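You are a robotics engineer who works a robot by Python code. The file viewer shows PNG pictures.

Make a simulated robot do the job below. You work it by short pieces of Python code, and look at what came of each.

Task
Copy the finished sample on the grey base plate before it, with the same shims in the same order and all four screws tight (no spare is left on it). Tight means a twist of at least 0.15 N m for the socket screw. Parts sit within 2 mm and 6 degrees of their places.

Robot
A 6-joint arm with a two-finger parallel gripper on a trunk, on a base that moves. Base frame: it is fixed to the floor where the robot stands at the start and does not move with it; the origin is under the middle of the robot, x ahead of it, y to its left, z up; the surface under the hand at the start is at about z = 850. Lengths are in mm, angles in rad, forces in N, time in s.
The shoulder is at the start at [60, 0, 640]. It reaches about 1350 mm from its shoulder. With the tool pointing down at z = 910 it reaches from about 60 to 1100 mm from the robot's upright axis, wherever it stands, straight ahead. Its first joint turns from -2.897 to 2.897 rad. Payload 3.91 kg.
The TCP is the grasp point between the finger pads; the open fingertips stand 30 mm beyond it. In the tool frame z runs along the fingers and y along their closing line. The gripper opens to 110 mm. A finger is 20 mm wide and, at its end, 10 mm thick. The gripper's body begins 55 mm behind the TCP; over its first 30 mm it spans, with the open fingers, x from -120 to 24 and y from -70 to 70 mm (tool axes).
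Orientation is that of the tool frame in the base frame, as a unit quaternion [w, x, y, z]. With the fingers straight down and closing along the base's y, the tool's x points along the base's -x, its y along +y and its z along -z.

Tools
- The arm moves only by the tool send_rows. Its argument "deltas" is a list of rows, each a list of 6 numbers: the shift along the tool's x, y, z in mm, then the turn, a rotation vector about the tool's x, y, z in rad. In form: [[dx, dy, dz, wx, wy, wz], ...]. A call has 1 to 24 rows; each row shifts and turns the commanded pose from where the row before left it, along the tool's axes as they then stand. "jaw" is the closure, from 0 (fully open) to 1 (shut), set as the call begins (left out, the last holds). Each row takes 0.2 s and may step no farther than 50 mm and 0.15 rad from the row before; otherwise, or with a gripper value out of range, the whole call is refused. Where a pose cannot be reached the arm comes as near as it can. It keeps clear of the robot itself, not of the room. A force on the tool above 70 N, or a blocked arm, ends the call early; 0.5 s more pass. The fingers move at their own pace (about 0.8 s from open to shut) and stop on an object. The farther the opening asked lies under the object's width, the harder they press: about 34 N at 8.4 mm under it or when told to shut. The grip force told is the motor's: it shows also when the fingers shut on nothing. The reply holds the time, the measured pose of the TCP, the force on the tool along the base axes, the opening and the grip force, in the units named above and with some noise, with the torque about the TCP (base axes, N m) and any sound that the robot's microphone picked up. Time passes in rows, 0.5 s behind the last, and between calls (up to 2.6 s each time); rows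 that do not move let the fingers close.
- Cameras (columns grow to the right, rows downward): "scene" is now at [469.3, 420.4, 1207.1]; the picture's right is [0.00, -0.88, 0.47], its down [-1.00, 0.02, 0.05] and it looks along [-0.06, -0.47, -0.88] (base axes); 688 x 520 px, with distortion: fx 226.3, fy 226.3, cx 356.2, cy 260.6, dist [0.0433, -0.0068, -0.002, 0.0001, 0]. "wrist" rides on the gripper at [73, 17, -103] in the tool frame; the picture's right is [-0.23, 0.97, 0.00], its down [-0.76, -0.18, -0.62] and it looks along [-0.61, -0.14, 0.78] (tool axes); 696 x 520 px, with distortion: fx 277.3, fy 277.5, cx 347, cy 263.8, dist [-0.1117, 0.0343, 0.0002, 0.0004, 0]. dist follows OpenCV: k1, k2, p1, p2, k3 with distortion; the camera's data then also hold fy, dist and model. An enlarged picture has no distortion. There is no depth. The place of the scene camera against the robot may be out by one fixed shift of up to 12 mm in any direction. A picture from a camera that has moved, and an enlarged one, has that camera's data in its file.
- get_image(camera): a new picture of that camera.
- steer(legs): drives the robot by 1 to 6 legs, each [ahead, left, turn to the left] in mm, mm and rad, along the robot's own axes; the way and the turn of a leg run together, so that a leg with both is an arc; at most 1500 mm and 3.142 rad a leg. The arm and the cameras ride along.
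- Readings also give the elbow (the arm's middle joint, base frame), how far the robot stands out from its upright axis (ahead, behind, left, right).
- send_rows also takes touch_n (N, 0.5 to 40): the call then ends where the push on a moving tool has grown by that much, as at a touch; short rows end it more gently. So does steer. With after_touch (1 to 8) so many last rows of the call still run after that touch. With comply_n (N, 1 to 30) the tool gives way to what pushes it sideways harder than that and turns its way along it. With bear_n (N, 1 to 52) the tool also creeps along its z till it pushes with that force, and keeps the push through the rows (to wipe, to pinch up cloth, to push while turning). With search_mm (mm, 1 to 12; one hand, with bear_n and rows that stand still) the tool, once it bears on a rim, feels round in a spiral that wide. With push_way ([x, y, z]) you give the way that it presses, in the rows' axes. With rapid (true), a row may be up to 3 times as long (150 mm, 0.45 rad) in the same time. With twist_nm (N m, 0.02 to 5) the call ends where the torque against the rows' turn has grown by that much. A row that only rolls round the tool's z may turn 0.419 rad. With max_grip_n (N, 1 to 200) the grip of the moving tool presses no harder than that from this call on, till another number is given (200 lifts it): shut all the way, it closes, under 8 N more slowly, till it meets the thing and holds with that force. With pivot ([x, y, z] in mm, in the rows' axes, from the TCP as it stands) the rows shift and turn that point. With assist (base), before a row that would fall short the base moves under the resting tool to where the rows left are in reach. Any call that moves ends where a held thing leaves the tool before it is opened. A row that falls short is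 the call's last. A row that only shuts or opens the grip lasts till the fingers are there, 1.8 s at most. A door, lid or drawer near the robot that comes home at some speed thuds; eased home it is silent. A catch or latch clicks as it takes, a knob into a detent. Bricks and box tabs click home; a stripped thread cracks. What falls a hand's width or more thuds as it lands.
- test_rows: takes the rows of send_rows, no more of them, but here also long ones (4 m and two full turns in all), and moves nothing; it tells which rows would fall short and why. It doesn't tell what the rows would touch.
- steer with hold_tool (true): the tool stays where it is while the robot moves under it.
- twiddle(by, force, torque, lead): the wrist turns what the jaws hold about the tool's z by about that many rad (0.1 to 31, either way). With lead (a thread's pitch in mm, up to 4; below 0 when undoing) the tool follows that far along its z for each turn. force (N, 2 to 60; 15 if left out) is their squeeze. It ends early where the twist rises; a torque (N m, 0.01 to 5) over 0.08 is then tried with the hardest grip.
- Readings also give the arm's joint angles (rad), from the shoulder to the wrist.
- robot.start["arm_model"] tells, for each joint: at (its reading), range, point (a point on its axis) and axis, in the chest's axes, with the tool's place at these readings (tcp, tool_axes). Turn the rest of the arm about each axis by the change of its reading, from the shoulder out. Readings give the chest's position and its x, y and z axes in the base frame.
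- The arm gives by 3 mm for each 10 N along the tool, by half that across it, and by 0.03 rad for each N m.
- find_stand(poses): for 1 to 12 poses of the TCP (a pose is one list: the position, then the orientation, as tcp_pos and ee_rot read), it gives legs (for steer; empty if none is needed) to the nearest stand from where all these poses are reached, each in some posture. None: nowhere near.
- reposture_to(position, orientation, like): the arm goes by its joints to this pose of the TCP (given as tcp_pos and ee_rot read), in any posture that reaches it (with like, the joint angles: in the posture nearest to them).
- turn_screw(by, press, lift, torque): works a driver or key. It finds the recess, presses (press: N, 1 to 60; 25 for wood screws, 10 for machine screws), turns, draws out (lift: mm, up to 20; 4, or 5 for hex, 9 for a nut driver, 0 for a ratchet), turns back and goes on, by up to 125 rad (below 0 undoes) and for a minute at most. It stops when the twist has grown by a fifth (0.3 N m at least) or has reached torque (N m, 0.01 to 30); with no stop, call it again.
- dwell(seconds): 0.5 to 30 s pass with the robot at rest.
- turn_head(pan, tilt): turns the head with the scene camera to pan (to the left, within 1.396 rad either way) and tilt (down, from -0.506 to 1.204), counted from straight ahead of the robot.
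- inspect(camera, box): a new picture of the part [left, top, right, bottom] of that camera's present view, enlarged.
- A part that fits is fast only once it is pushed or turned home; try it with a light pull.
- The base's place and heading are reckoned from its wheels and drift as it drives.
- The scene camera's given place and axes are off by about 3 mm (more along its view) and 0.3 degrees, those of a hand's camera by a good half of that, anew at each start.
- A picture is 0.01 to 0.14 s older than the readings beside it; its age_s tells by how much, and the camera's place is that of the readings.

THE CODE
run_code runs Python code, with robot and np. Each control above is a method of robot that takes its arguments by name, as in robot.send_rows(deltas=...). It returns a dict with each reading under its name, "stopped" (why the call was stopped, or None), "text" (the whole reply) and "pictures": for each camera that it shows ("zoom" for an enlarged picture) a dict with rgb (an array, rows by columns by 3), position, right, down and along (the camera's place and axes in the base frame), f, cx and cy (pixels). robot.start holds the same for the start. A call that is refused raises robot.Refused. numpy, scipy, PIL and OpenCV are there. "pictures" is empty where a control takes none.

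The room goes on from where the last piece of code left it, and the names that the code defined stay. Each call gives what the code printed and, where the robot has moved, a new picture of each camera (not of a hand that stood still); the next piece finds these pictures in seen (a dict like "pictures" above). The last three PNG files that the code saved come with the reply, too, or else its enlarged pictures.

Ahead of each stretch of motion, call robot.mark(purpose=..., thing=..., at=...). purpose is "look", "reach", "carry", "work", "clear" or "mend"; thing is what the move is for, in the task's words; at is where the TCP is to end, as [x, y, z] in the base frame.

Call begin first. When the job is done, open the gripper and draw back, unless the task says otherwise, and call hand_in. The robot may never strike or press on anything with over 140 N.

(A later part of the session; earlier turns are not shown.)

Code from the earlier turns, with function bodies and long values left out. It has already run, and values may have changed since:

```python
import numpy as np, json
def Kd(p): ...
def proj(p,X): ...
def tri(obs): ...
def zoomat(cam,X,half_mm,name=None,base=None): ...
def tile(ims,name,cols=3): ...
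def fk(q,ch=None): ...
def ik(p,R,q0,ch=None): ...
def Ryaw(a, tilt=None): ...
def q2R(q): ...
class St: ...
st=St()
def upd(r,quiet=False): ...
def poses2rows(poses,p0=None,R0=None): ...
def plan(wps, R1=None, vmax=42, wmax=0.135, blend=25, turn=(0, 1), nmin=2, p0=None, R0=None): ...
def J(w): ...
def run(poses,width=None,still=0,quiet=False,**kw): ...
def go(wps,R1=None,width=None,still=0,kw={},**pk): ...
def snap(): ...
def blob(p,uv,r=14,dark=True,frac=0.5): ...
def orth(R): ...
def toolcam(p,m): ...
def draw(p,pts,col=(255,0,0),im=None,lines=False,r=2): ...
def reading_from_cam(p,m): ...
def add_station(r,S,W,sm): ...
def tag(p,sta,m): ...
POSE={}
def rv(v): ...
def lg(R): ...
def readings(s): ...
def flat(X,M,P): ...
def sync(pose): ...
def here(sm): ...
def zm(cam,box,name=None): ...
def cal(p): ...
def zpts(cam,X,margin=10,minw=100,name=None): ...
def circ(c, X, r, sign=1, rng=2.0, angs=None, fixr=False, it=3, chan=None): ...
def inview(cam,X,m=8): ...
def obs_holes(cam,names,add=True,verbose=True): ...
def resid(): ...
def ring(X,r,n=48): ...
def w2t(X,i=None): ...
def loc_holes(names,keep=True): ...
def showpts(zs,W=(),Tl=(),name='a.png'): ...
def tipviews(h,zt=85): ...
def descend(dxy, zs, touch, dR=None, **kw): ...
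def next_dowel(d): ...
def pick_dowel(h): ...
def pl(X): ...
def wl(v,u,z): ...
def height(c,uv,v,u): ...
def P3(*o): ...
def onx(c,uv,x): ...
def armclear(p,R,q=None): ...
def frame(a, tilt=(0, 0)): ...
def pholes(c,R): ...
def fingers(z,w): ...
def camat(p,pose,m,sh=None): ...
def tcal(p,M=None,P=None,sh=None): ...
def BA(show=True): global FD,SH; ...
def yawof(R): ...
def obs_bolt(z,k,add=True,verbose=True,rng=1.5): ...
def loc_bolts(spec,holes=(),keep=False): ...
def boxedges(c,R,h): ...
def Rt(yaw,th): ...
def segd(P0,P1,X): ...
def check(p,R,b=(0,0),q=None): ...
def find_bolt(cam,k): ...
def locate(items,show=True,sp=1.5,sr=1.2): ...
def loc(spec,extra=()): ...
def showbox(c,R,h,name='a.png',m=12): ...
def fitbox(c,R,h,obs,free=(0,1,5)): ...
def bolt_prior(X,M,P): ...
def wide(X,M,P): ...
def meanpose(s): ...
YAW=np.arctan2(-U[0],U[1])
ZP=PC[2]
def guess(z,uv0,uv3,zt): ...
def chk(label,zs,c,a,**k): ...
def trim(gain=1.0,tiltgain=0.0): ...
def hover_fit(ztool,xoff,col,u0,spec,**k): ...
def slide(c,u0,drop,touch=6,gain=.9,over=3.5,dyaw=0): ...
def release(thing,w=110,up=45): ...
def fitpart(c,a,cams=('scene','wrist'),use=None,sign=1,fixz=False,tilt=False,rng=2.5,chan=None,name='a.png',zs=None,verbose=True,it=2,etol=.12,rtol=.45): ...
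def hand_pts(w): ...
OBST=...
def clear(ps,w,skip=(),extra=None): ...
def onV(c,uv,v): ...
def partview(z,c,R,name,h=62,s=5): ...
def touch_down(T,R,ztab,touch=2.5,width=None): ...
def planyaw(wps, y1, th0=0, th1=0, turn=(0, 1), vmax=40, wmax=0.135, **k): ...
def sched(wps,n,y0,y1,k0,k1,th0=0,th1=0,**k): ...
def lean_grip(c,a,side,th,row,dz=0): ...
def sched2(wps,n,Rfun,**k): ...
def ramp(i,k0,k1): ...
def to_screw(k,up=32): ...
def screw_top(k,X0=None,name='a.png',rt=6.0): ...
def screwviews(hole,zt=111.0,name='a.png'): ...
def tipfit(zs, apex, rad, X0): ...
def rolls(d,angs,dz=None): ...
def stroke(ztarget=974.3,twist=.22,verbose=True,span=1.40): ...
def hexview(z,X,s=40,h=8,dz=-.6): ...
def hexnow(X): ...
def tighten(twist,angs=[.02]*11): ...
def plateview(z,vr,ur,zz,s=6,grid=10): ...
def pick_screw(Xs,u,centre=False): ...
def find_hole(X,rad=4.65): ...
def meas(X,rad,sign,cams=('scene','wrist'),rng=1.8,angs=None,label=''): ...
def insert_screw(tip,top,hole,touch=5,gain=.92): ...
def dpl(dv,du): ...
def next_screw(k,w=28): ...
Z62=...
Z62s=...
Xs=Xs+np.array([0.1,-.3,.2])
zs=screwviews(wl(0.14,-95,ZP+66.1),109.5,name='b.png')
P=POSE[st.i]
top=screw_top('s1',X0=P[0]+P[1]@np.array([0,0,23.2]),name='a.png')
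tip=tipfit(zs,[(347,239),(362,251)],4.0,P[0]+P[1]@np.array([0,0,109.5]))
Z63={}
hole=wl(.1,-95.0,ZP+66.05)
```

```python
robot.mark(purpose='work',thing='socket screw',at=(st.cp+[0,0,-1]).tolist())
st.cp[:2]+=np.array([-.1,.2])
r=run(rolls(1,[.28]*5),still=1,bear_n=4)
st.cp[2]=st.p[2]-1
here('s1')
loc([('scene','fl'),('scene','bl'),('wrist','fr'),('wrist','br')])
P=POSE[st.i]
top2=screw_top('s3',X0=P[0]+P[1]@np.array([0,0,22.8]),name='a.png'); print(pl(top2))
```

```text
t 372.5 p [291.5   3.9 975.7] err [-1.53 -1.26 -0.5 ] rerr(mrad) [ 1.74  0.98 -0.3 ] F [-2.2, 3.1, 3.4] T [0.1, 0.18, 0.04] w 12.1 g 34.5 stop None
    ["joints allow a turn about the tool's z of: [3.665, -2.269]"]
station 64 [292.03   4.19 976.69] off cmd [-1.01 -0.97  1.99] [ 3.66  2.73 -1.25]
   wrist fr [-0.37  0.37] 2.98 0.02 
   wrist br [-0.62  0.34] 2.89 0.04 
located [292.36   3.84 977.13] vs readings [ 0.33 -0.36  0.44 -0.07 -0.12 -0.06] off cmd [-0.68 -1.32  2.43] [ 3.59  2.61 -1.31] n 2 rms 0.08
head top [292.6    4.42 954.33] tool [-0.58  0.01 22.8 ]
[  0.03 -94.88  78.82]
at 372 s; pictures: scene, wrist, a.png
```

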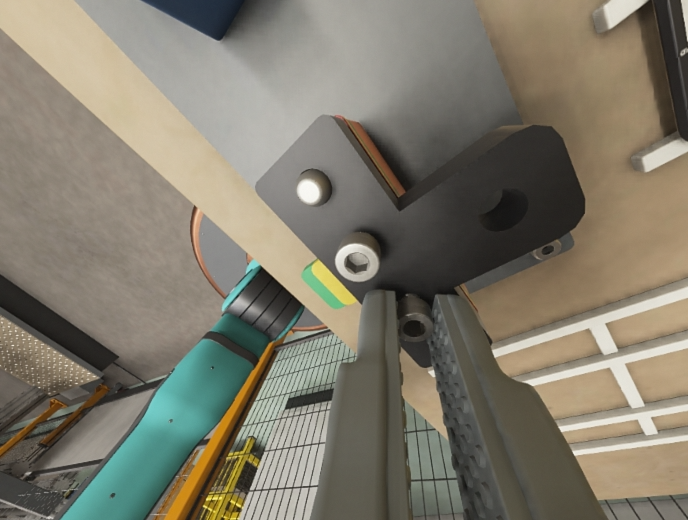

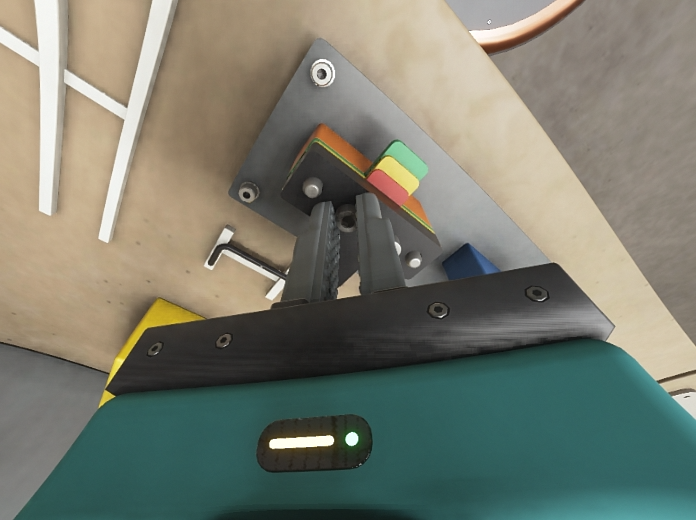

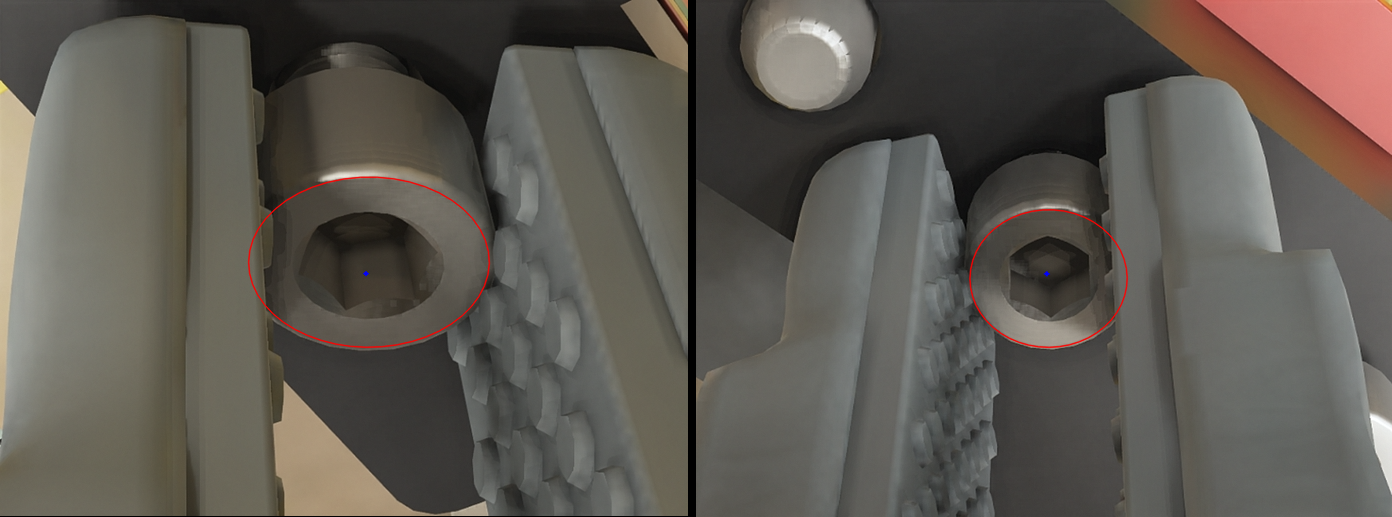

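```python
X,e=tri([(cal(Z63['keyscene']),(349,241)),(cal(Z63['keywrist']),(344,207))]); print('label',pl(X),X[2],e)
X,e=tri([(cal(Z63['keyscene']),(580,80)),(cal(Z63['keywrist']),(320,358))]); print('end',pl(X),X[2],e)
for k,u in (('h225',225),('h275',275),('h325',325)):
    o=[]
    for D in (Z62,Z62s):
        if k in D:
            Y,r_,e=circ(cal(D[k]),wl(105,u,887),4.75,1,2.5,it=5); print(k,pl(Y),r_,e); o.append((cal(D[k]),proj(cal(D[k]),Y)[0]))
    if len(o)==2: X,e=tri(o); print('  stereo',pl(X),X[2],e)
tile([draw(cal(D[k]),ring(wl(105,int(k[1:]),887),4.75),lines=True) for D in (Z62,Z62s) for k in D],'a.png',3)
```

```text
label [135.13 -99.65 -11.48] 864.0281193300689 [0.13, 0.13]
end [134.71 -52.63 -13.7 ] 861.810277647827 [0.11, 0.11]
h225 [105.98 221.98  11.49] 4.587215432557549 0.04229433612840704
h275 [104.15 275.84  11.49] 4.633681093352232 0.020950118812527327
h275 [105.94 273.18  11.49] 4.600941053061241 0.04622602567013834
  stereo [104.72 276.39  14.09] 889.6018896903034 [0.07, 0.07]
h325 [104.08 326.53  11.49] 4.634492966085779 0.023059037337812782
h325 [105.25 323.6   11.49] 4.250358112051216 0.20071159875341998
  stereo [104.3  326.08  14.27] 889.776391153126 [0.38, 0.38]
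at 372 s; pictures: none, as the robot has not moved
```

```python
OBST.pop('screws',None); OBST['holder']=(35,125,205,400,890)
OBST['myR']=(-42,56,-130,-30,956); OBST['myL']=(-42,56,30,130,956); OBST['plate']=(-62,62,-165,165,884)
OBST['table']=(-100,540,-700,700,849.5)
YK=YAW+np.pi/2; TH=np.pi/4
RK=Rt(YK,TH); KX=wl(134.8,-115,862.7); GK=KX-RK[:,2]*27.5; print(pl(GK),GK[2],RK.round(2))
print(check(GK,RK,(-130,-100)),clear([(GK,RK)],24))
RS_=Rt(YK,-TH); HX=wl(104.6,225.7,853.7+62.4); GS=HX-RS_[:,2]*27.5; print(pl(GS),GS[2])
print(check(GS,RS_,(-130,-100)),clear([(GS,RS_)],24))
print(st.q,yawof(st.cR)-YAW)
HK=GK+np.r_[dpl(0,-14),32]
y0=yawof(st.cR)
def Rf(i,n): return Rt(y0+(YK-y0)*ramp(i,2,n-3),TH*ramp(i,2,n-2))
ps=sched2([np.r_[st.cp[:2],1004],np.r_[wl(118,-146,1000)],HK],13,Rf,blend=[12,45],vmax=30)
print(clear(ps[2:],26)); 
for p,R in ps: print(pl(p).round(),clear([(p,R)],26))
print(robot.test_rows(deltas=poses2rows(ps))['text'])
```

```text
[ 134.8  -134.45    6.64] 882.1454364826301 [[ 0.09 -0.99 -0.09]
 [-0.7  -0.13  0.7 ]
 [-0.71  0.   -0.71]]
q [ 0.11 -0.05  0.    2.09  0.77  1.4  -2.07] e 0.0 table 248 forearm-sample 254 elbow [ -55. -104. 1235.] {'myR': 32, 'plate': 35, 'table': 4}
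[104.6  245.15  60.04] 935.5454364826301
q [-0.98  0.25  0.    1.64 -0.51  1.86 -0.72] e 0.0 table 203 forearm-sample 352 elbow [  34.   55. 1205.] {'holder': 17, 'table': 58}
[-0.28 -0.37  0.    2.08  0.    1.44 -0.74] 0.8907963267948967
rows 13 max step 20.7 0.134
{'myR': 14, 'plate': 46, 'table': 36}
[  1. -94. 105.] {'myR': 0}
[  1. -94. 120.] {'myR': 9}
[  16. -101.  128.] {'myR': 17}
[  35. -109.  127.] {'myR': 16}
[  54. -118.  127.] {'myR': 15}
[  73. -126.  126.] {'myR': 14}
[  92. -134.  124.] {'myR': 18}
[ 109. -141.  115.] {'myR': 31}
[ 121. -146.   99.] {'myR': 39}
[ 127. -147.   79.] {'myR': 41, 'plate': 59}
[ 131. -148.   59.] {'myR': 45, 'plate': 51, 'table': 57}
[ 134. -148.   45.] {'myR': 40, 'plate': 48, 'table': 42}
[ 135. -148.   39.] {'myR': 38, 'plate': 46, 'table': 36}
every row is in reach
at 372 s; pictures: scene, wrist
```

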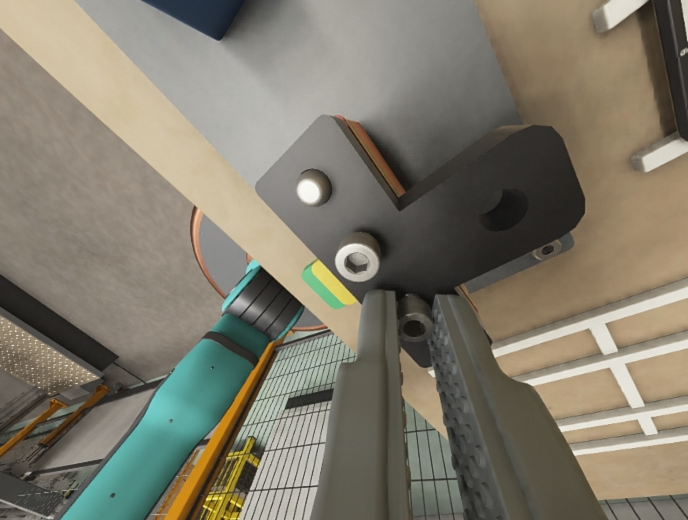

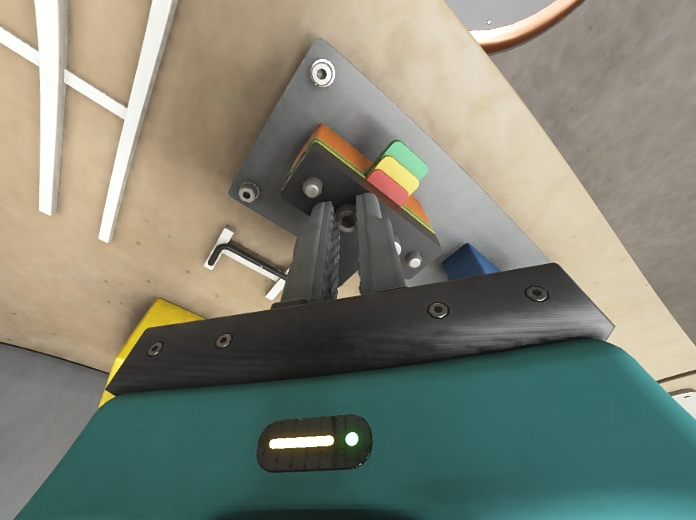

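```python
robot.mark(purpose='clear',thing='socket screw',at=(st.cp+[0,0,25]).tolist()); run([],width=24,still=1,quiet=True)
robot.mark(purpose='reach',thing='hex key',at=GK.tolist())
r=run(ps); here('s1')
loc([('scene','br'),('wrist','br'),('scene','bl'),('wrist','fr'),('scene','fr')])
keyline=np.array([wl(134.8,u,862.7) for u in np.linspace(-52.6,-134,10)]+[wl(134.8+9-9*np.cos(a),-134-9*np.sin(a),862.7) for a in np.linspace(0,np.pi/2,6)]+[wl(167.5,-143,862.7)])
zs=[zpts(c,keyline,15) for c in('scene','wrist')]
tile([draw(cal(z),keyline,lines=True) for z in zs],'a.png',2)
```

```text
t 376.4 p [433.8 -31.7 915.3] err [ 0.57 -0.71  1.15] rerr(mrad) [ 2.9   1.23 -1.04] F [-0.4, 0.3, -0.5] T [-0.03, -0.03, -0.02] w 24.0 g 0.0 stop None
    ["joints allow a turn about the tool's z of: [5.061, -0.873]"]
station 65 [434.54 -31.26 915.02] off cmd [ 1.31 -0.27  0.87] [3.55 2.05 0.66]
   scene br [0.44 1.34] 2.97 0.02 
   wrist br [0.39 1.  ] 2.98 0.02 
located [434.27 -32.54 915.18] vs readings [-0.28 -1.28  0.16 -0.09  0.14  0.05] off cmd [ 1.03 -1.55  1.03] [3.46 2.19 0.71] n 2 rms 1.28
at 376 s; pictures: scene, wrist, a.png
```

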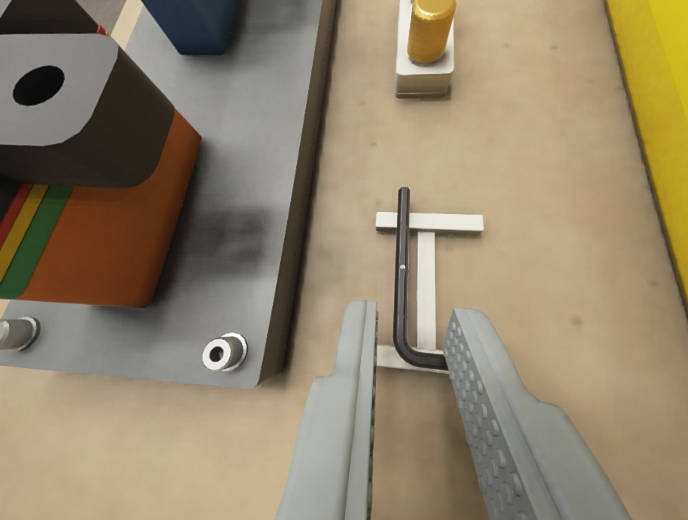

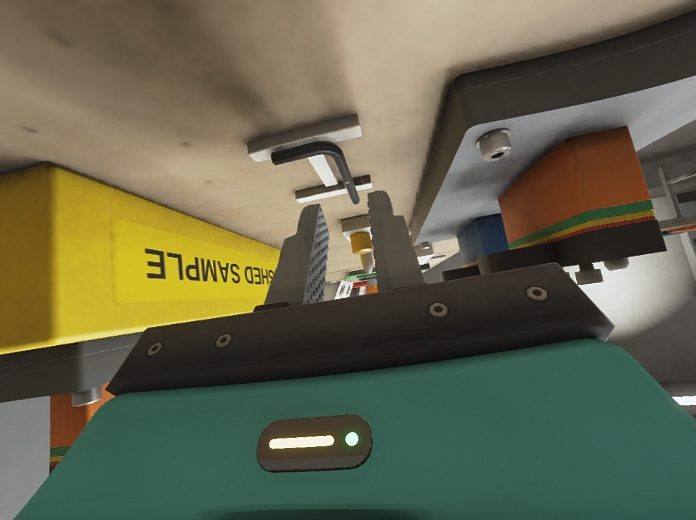

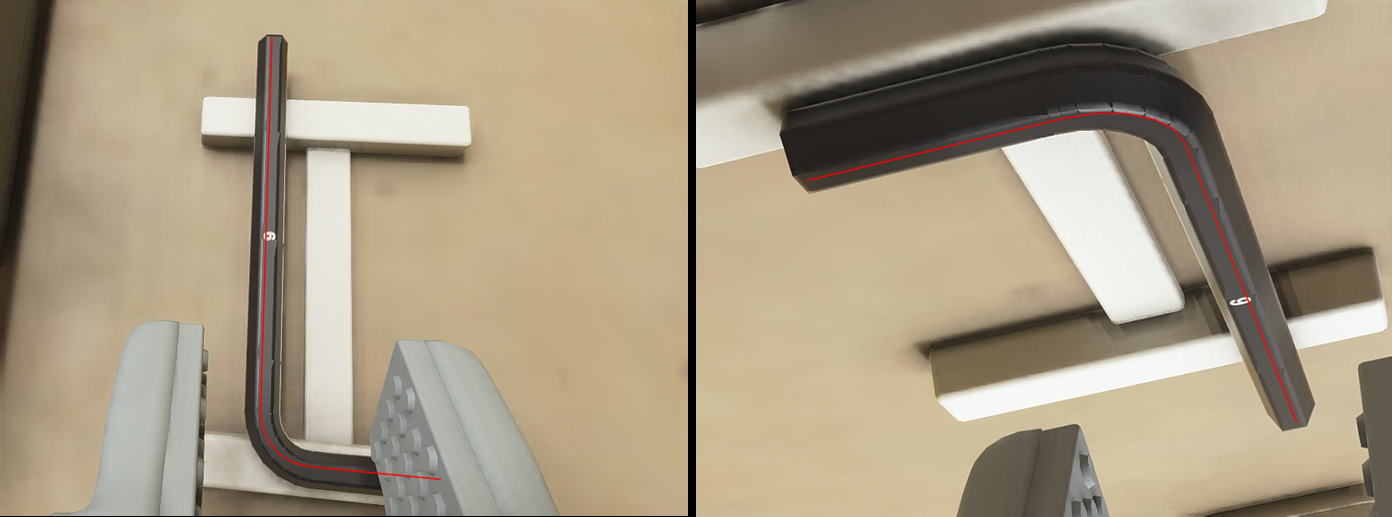

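```python
S_,W_=zs
for n,a,b in [('label',(269,237),(544,301)),('web far L',(307,149),(488,308)),('web far R',(351,150),(417,323)),('bar far R',(470,106),(259,421)),('bar near R',(470,143),(239,398)),('bar far L',(202,98),(691,328)),('bar near L',(202,136),(687,296)),('bar foot R',(466,157),(234,348)),('bar foot L',(204,148),(680,250)),('end top',(273,36),(597,429))]:
    X,e=P3((S_,a),(W_,b)); print(n,pl(X)[:2],'z %.1f'%X[2],e)
zk=[zpts('wrist',[wl(134.8,-100,862),wl(134.8,-52,862),wl(150,-70,852)],10),zpts('wrist',[wl(134.8,-143,862),wl(170,-143,862)],10)]
tile([z['rgb'] for z in zk],'a.png',2)
```

```text
label [135.41 -99.89] z 863.9 [0.01, 0.01]
web far L [144.85 -75.39] z 852.7 [0.07, 0.07]
web far R [154.61 -75.07] z 852.5 [0.21, 0.21]
bar far R [179.96 -64.99] z 856.9 [0.06, 0.06]
bar near R [179.56 -73.91] z 856.6 [0.11, 0.11]
bar far L [119.91 -65.69] z 857.2 [0.14, 0.14]
bar near L [120.06 -75.02] z 856.7 [0.25, 0.25]
bar foot R [180.09 -74.72] z 850.5 [1.01, 1.01]
bar foot L [120.25 -75.5 ] z 850.8 [0.6, 0.6]
end top [135.21 -52.95] z 863.8 [0.18, 0.18]
at 376 s; pictures: a.png
```

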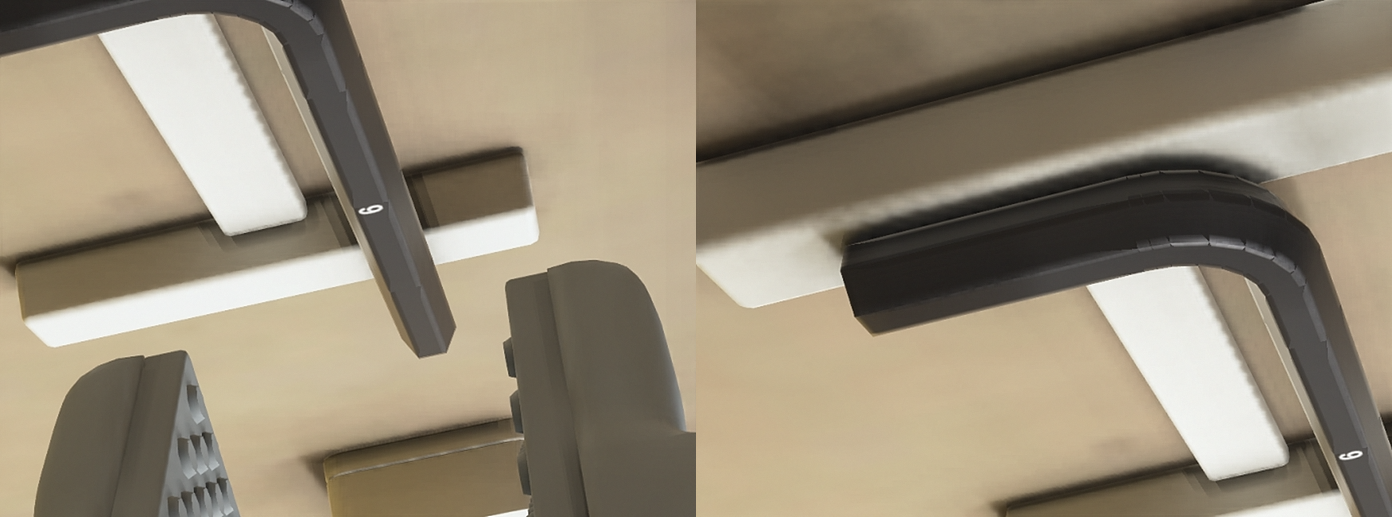

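```python
KX=wl(135.3,-113,860.8); GK=KX-RK[:,2]*29.3; print(pl(GK),GK[2])
trim(.7,.5); RKc=st.cR.copy()
p0=st.cp.copy(); d=GK-p0; print(d)
ps=[(p0+np.r_[d[:2]*f,d[2]*g],RK) for f,g in ((.1,.06),(.3,.2),(.5,.35),(.7,.5),(.87,.65),(1,.78),(1,.88))]+[(GK+[0,0,z],RK) for z in (2.2,1,0,-1,-2,-3)]
r=run(ps,touch_n=2.5)
if r['stopped']: st.cp=np.r_[GK[:2],st.p[2]]
here('s1'); loc([('scene','br'),('wrist','br')])
keyline=np.array([wl(135.3,u,863.8) for u in np.linspace(-52.9,-134,10)]+[wl(135.3+9-9*np.cos(a),-134-9*np.sin(a),863.8) for a in np.linspace(0,np.pi/2,6)]+[wl(168,-143,863.8)])
zs=[zpts(c,keyline,15) for c in('scene','wrist')]
tile([draw(cal(z),keyline,lines=True) for z in zs],'a.png',2); print(w2t(KX))
```

```text
[ 135.3  -133.72    6.01] 881.5182286887658
[ -2.16  15.75 -33.35]
t 379.7 p [430.3 -16.7 881.4] err [-1.49 -0.38  2.88] rerr(mrad) [2.97 0.15 1.57] F [-0.1, 0.8, 1.1] T [0.03, -0.02, 0.01] w 24.0 g 0.0 stop stopped in row 13: the force on the tool changed by as much as was asked; the commanded pose now lies on the row's line, as far along as the tool got
    ["joints allow a turn about the tool's z of: [5.061, -0.873]", "stopped in row 13: the force on the tool changed by as much as was asked; the commanded pose now lies on the row's line, as far along as the tool got"]
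station 66 [431.47 -17.19 881.15] off cmd [-0.32 -0.87 -0.25] [3.38 1.34 1.29]
   scene br [0.49 0.82] 2.86 0.10 
   wrist br [0.35 0.21] 2.98 0.05 
located [431.23 -17.88 881.36] vs readings [-0.24 -0.69  0.22 -0.16  0.13 -0.24] off cmd [-0.57 -1.56 -0.04] [3.23 1.47 1.05] n 2 rms 3.75
[-1.05 -0.81 30.23]
at 380 s; pictures: scene, wrist, a.png
```

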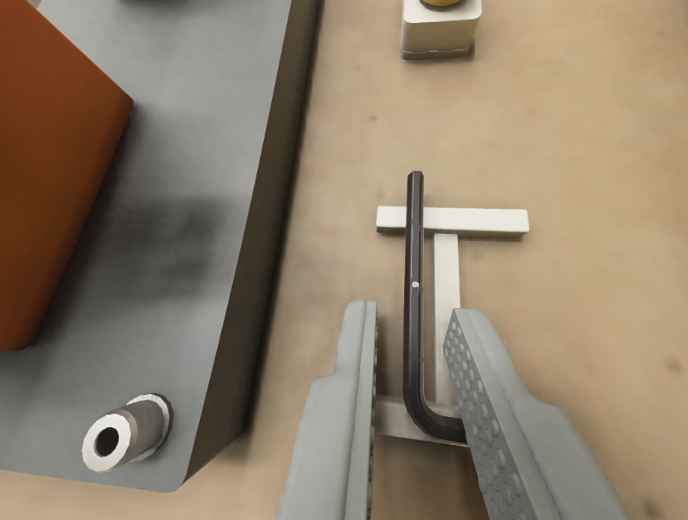

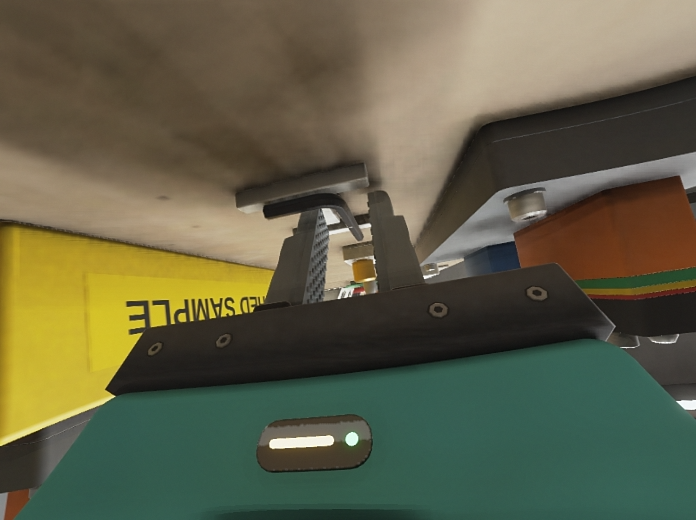

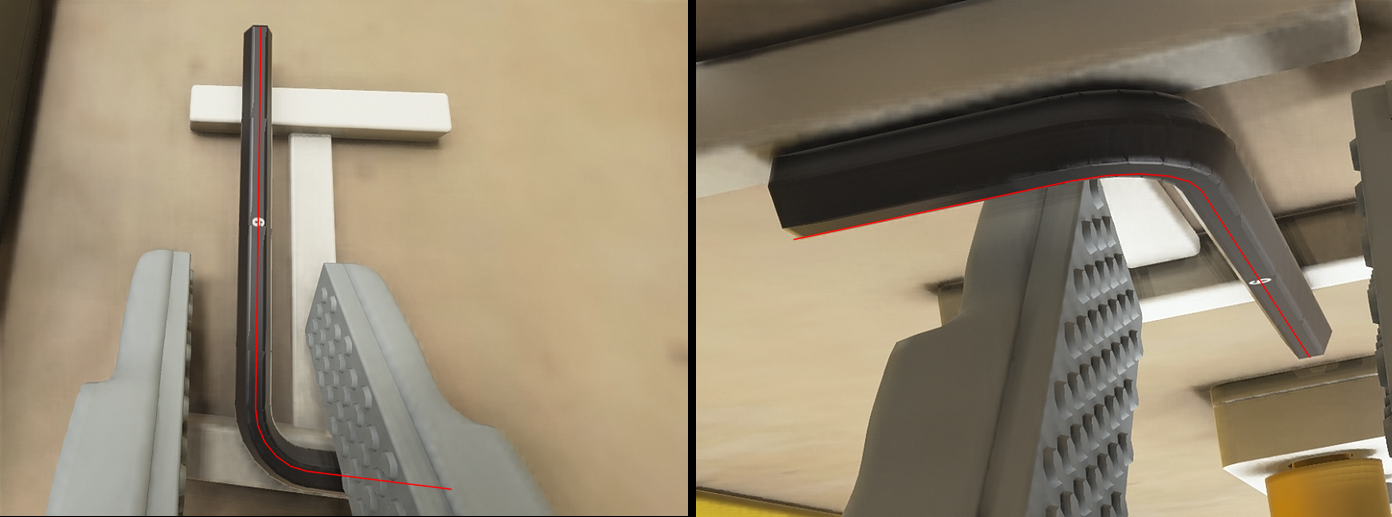

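```python
r=run([(st.cp+np.r_[dpl(.5,0),.6],st.cR)],width=0,still=2)
here('s1'); loc([('wrist','br')])
zs=[zpts(c,keyline,15) for c in('scene','wrist')]
tile([draw(cal(z),keyline,lines=True) for z in zs],'a.png',2)
```

```text
t 380.7 p [431.4 -16.1 880.8] err [-0.89  0.16 -1.2 ] rerr(mrad) [-4.54 -1.66  1.04] F [-0.4, -0.8, -0.3] T [0.07, 0.0, 0.0] w 5.9 g 33.8 stop None
    ['mean force: [0.16, -0.57, 0.32]', "joints allow a turn about the tool's z of: [5.061, -0.873]"]
station 67 [432.44 -16.77 881.6 ] off cmd [ 0.15 -0.51 -0.4 ] [-4.37  0.36  1.09]
   wrist br [-0.28  1.79] 3.01 0.04 
located [431.87 -17.38 881.38] vs readings [-0.57 -0.61 -0.22  0.01 -0.05  0.09] off cmd [-0.42 -1.12 -0.62] [-4.35  0.31  1.17] n 1 rms 0.01
at 381 s; pictures: scene, wrist, a.png
```

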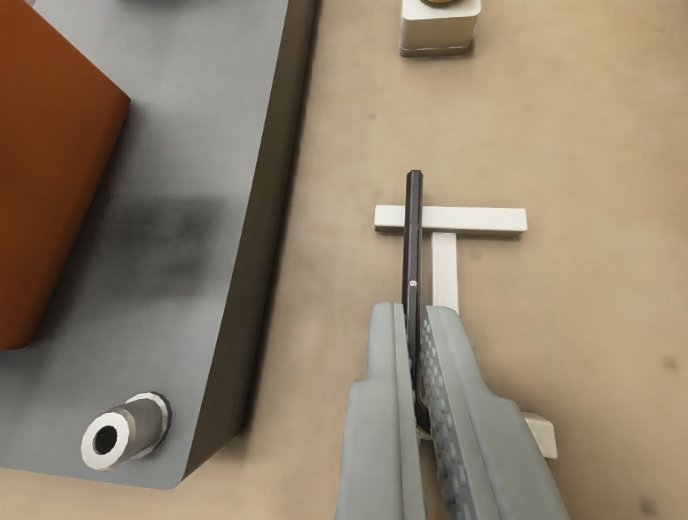

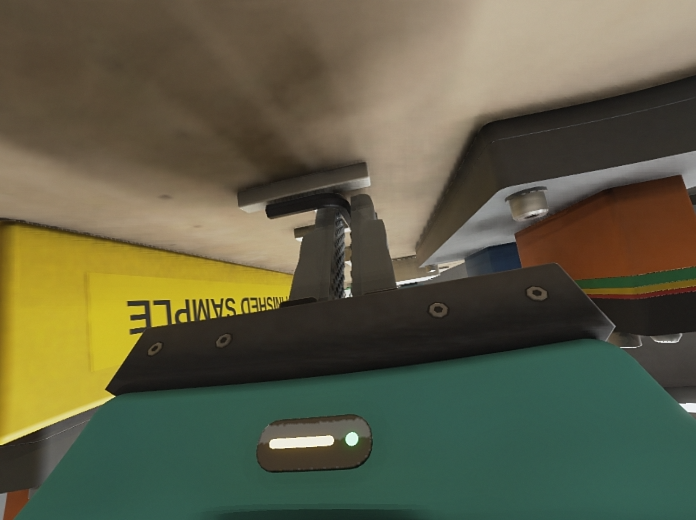

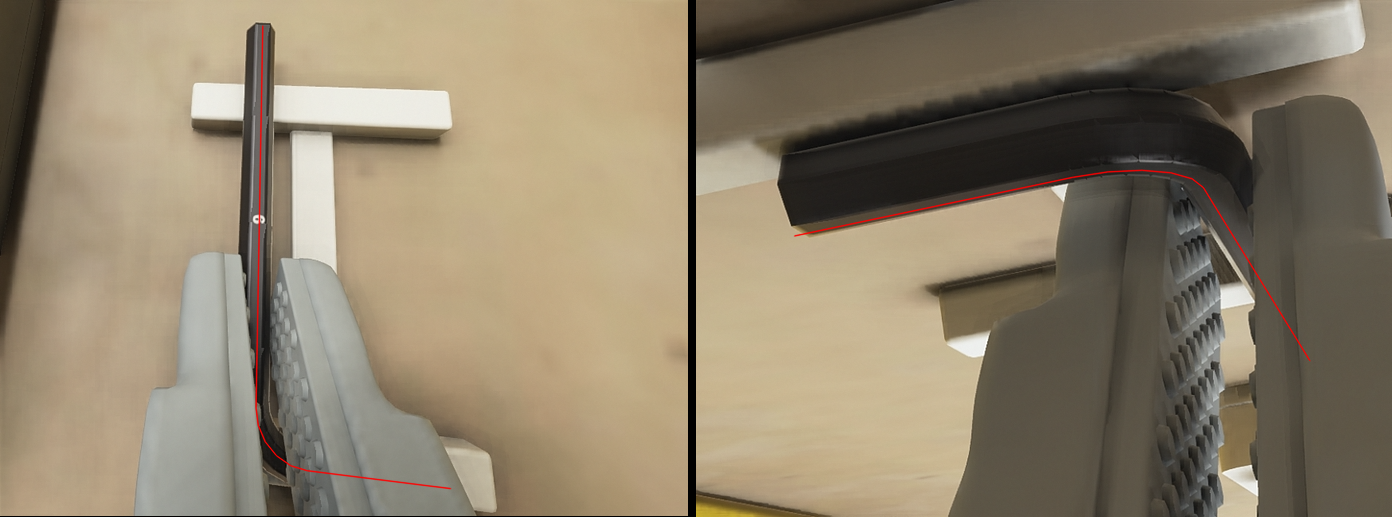

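```python
KPICK=dict(cp=st.cp.copy(),cR=st.cR.copy(),pose=POSE[st.i],i=st.i,zs=zs)
keyaxis=keyline-[0,0,3]; KT=np.array([w2t(X) for X in keyaxis]); print(KT[[0,9,-1]])
HOLE=wl(104.6,225.7,889.7)
tipT=KT[0]; HV=HOLE+[0,0,9]-RS_@tipT; print(pl(HV),HV[2])
def Rf(i,n): return Rt(YK,TH-2*TH*ramp(i,3,n-3))
ps=sched2([st.cp+[0,0,75],wl(125,60,1022),np.r_[HV[:2],1014],HV],20,Rf,blend=[45,60,22],vmax=36)
for p,R in ps: print(pl(p).round(),clear([(p,R)],6,extra=KT))
print(robot.test_rows(deltas=poses2rows(ps))['text'])
```

```text
[[-43.65  -0.17  72.26]
 [ 13.94  -0.08  15.16]
 [ 20.34 -32.77   8.77]]
[104.43 245.93 105.15] 980.6606462964862
rows 20 max step 26.8 0.119
[ 136. -134.   15.] {'myR': 32, 'plate': 40, 'table': 12}
[ 136. -134.   33.] {'myR': 34, 'plate': 55, 'table': 31}
[ 136. -131.   60.] {'myR': 47, 'table': 58}
[ 135. -117.   82.] {'myR': 52}
[134. -94.  95.] {'myR': 52, 'pins': 51}
[132. -68. 103.] {'myR': 57, 'pins': 33}
[131. -43. 112.] {'myR': 58, 'pins': 21}
[129. -18. 120.] {'pins': 21}
[128.   8. 129.] {'pins': 23}
[126.  33. 136.] {'pins': 24}
[124.  60. 141.] {'pins': 24}
[122.  86. 144.] {'pins': 24}
[119. 113. 144.] {'myL': 59, 'pins': 22}
[116. 139. 143.] {'myL': 57, 'pins': 26}
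[113. 166. 142.] {'pins': 38}
[110. 192. 141.] {'holder': 51, 'pins': 53}
[107. 219. 140.] {'holder': 44}
[105. 243. 131.] {'holder': 35}
[104. 246. 113.] {'holder': 17, 'table': 57}
[104. 246. 105.] {'holder': 9, 'table': 49}
every row is in reach
at 381 s; pictures: scene, wrist
```

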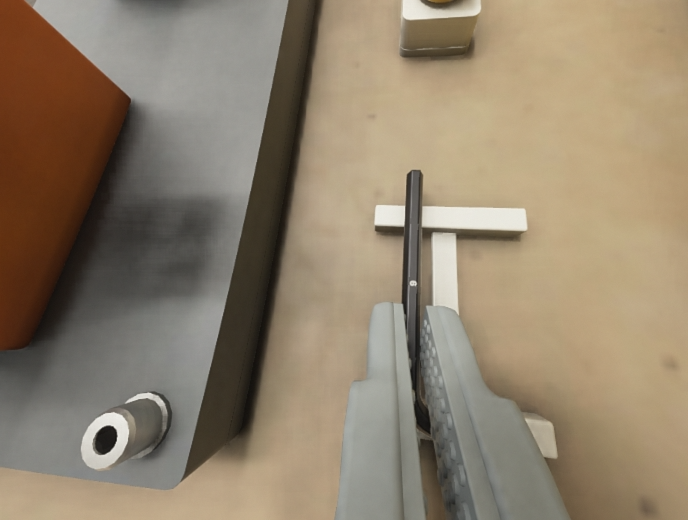

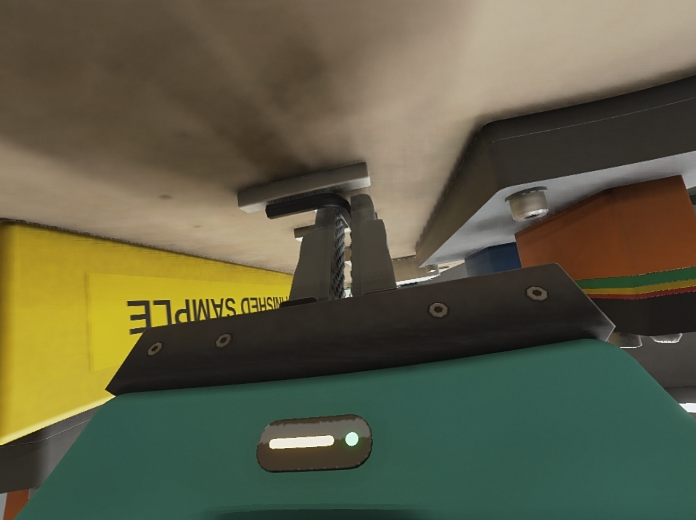

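```python
robot.mark(purpose='carry',thing='hex key',at=(HV-[0,0,44]).tolist())
r=run(ps); here('s1')
loc([('scene','bl'),('wrist','bl'),('scene','fl'),('wrist','fl')])
P=POSE[st.i]; Kw=P[0]+KT@P[1].T
zs=[zpts(c,np.r_[Kw,[HOLE]],15) for c in('scene','wrist')]+[zpts('scene',[Kw[0],HOLE],15)]
tile([draw(cal(z),ring(HOLE,4.5),lines=True,col=(0,255,0),im=draw(cal(z),Kw,lines=True)) for z in zs],'a.png',2); print(pl(Kw[0]),pl(Kw[9]))
```

```text
t 385.2 p [351.4 359.4 979.7] err [ 0.06  3.42 -0.96] rerr(mrad) [ 2.89 -1.39 -2.29] F [0.4, -0.2, -0.6] T [-0.01, 0.01, 0.01] w 5.9 g 34.4 stop None
    ["joints allow a turn about the tool's z of: [3.142, -1.745]"]
station 68 [351.54 359.45 979.97] off cmd [ 0.2   3.47 -0.69] [ 2.47 -0.65 -2.83]
   scene bl [0.01 2.01] 2.55 0.11 REJ
   wrist bl [-0.07  0.95] 2.95 0.02 
   scene fl [0.23 1.16] 2.92 0.04 
   wrist fl [0.04 0.74] 2.96 0.02 
located [351.78 358.62 980.2 ] vs readings [ 0.24 -0.83  0.23 -0.1  -0.23 -1.59] off cmd [ 0.44  2.64 -0.46] [ 2.37 -0.88 -4.42] n 3 rms 0.22
[105.39 228.44  22.69] [105.2  227.91 103.79]
at 385 s; pictures: scene, wrist, a.png
```

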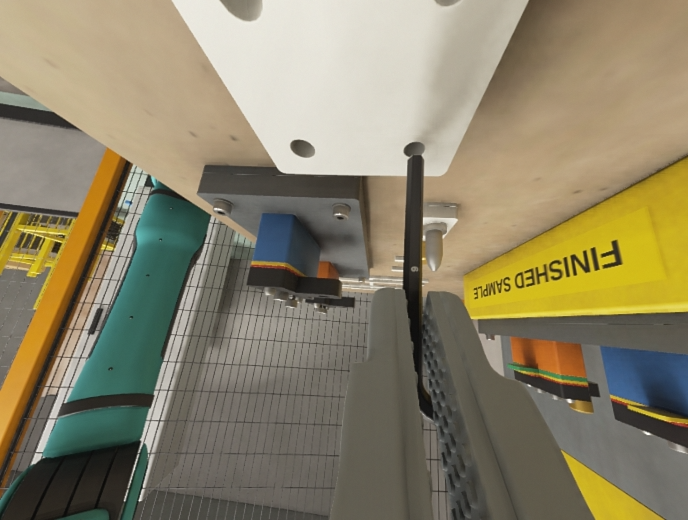

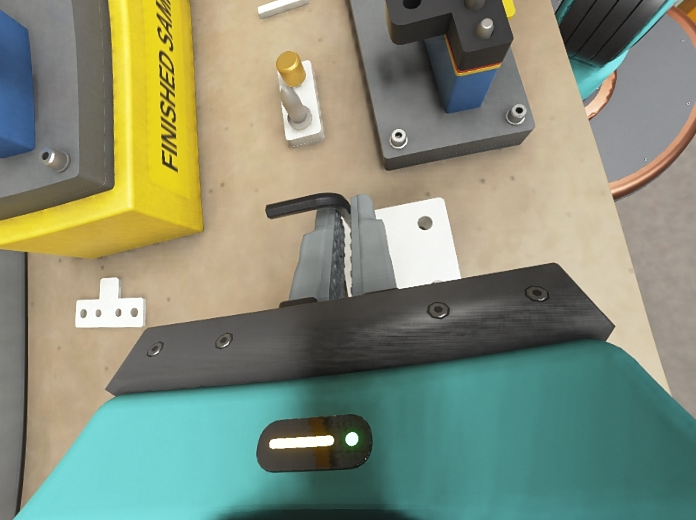

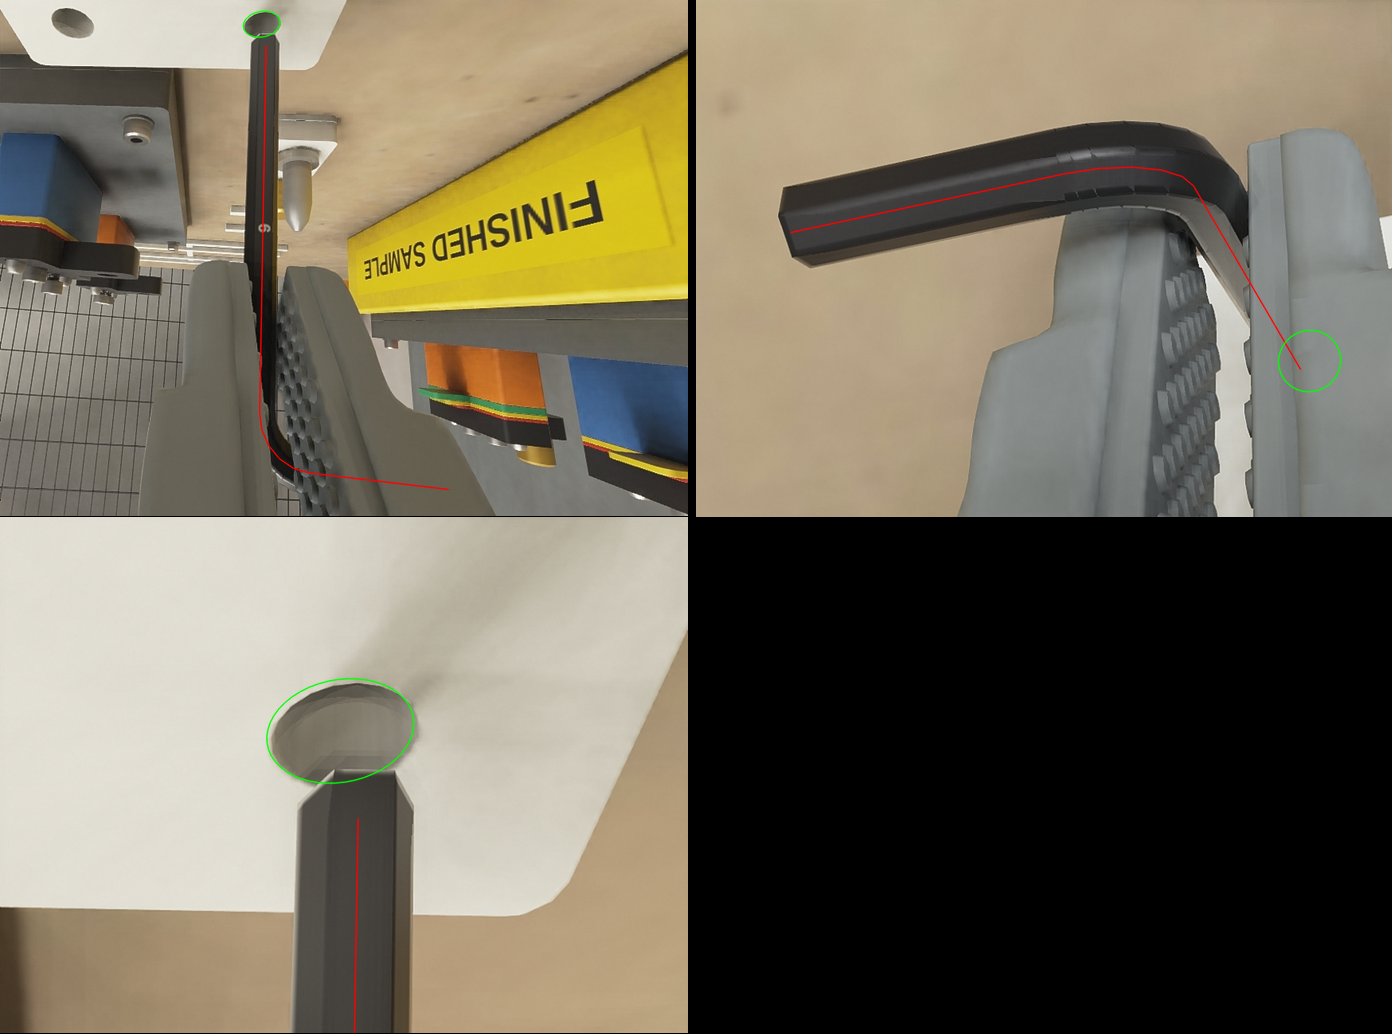

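```python
HOLE=wl(104.7,225.3,889.7)
d=(HOLE-Kw[0])[:2]*.45
r=run([(st.cp+np.r_[d*.5,-1.5],st.cR),(st.cp+np.r_[d,-4],st.cR),(st.cp+np.r_[d,-5],st.cR)]); here('s1')
loc([('wrist','bl'),('scene','fl'),('wrist','fl')])
P=POSE[st.i]; Kw=P[0]+KT@P[1].T
zs=[zpts('scene',[Kw[0],HOLE],15)]
tile([draw(cal(z),ring(HOLE,4.5),lines=True,col=(0,255,0),im=draw(cal(z),Kw,lines=True)) for z in zs],'a.png',1); print(pl(Kw[0]),pl(Kw[9]))
```

```text
t 386.2 p [351.8 357.2 973.9] err [ 0.58  2.66 -1.76] rerr(mrad) [ 2.89 -1.39 -2.29] F [0.1, 0.1, -0.5] T [-0.01, 0.0, -0.03] w 5.9 g 34.0 stop None
    ["joints allow a turn about the tool's z of: [3.142, -1.745]"]
station 69 [352.17 357.27 974.11] off cmd [ 0.95  2.73 -1.55] [ 2.19 -0.55 -3.09]
   wrist bl [0.33 1.49] 2.95 0.03 
   scene fl [0.87 2.06] 2.91 0.05 
   wrist fl [0.49 1.27] 2.96 0.02 
located [352.03 356.   974.5 ] vs readings [-0.14 -1.27  0.38 -0.17 -0.26 -1.52] off cmd [ 0.81  1.46 -1.16] [ 2.01 -0.81 -4.61] n 3 rms 0.41
[105.27 225.78  16.99] [105.09 225.28  98.09]
at 386 s; pictures: scene, wrist, a.png
```

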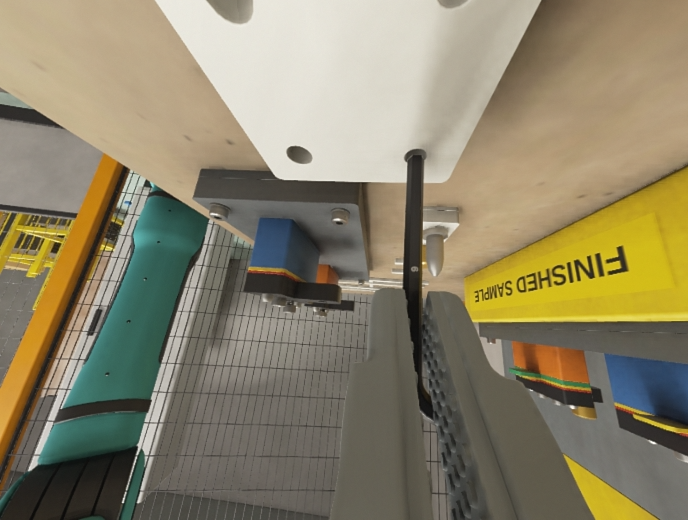

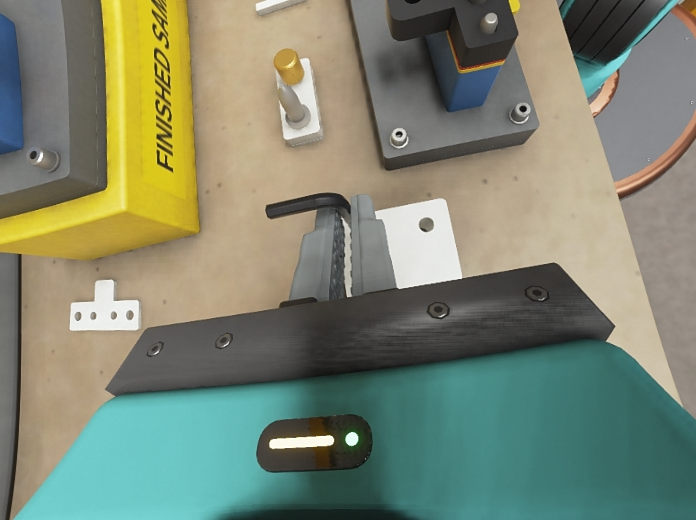

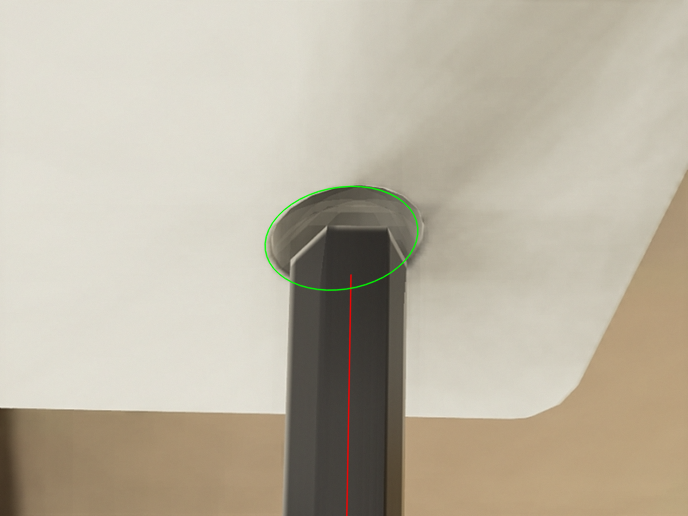

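```python
r=descend(dpl(-.25,-.15),[2,5,9,14,19,24,29,33,35.5,37,38.5,40,41.5,43],3)
here('s1'); loc([('wrist','bl'),('scene','fl'),('wrist','fl')])
P=POSE[st.i]; Kw=P[0]+KT@P[1].T
zs=[zpts(c,np.r_[Kw,[HOLE]],15) for c in('scene','wrist')]
tile([draw(cal(z),ring(HOLE,4.5),lines=True,col=(0,255,0),im=draw(cal(z),Kw,lines=True)) for z in zs],'a.png',2); print(pl(Kw[0]),pl(Kw[9]),Kw[0][2])
```

```text
t 389.3 p [351.7 355.  937.9] err [0.71 0.64 5.24] rerr(mrad) [ 2.89 -1.39 -2.29] F [0.5, 0.8, 2.1] T [-0.04, -0.02, 0.01] w 5.9 g 33.7 stop stopped in row 13: the force on the tool changed by as much as was asked; the commanded pose now lies on the row's line, as far along as the tool got
    ["joints allow a turn about the tool's z of: [3.316, -1.92]", "stopped in row 13: the force on the tool changed by as much as was asked; the commanded pose now lies on the row's line, as far along as the tool got"]
station 70 [351.82 355.26 936.89] off cmd [ 0.83  0.89 -1.01] [ 1.87 -0.45 -3.46]
   wrist bl [0.01 0.93] 2.89 0.06 
   scene fl [-0.56 -0.11] 2.93 0.12 REJ
   wrist fl [-0.11  0.6 ] 2.96 0.02 
located [352.02 354.13 936.71] vs readings [ 0.2  -1.13 -0.17  0.08 -0.52 -2.38] off cmd [ 1.03 -0.24 -1.19] [ 1.95 -0.97 -5.84] n 2 rms 0.2
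[105.01 223.92 -20.79] [104.81 223.42  60.3 ] 854.7157012187348
at 389 s; pictures: scene, wrist, a.png
```

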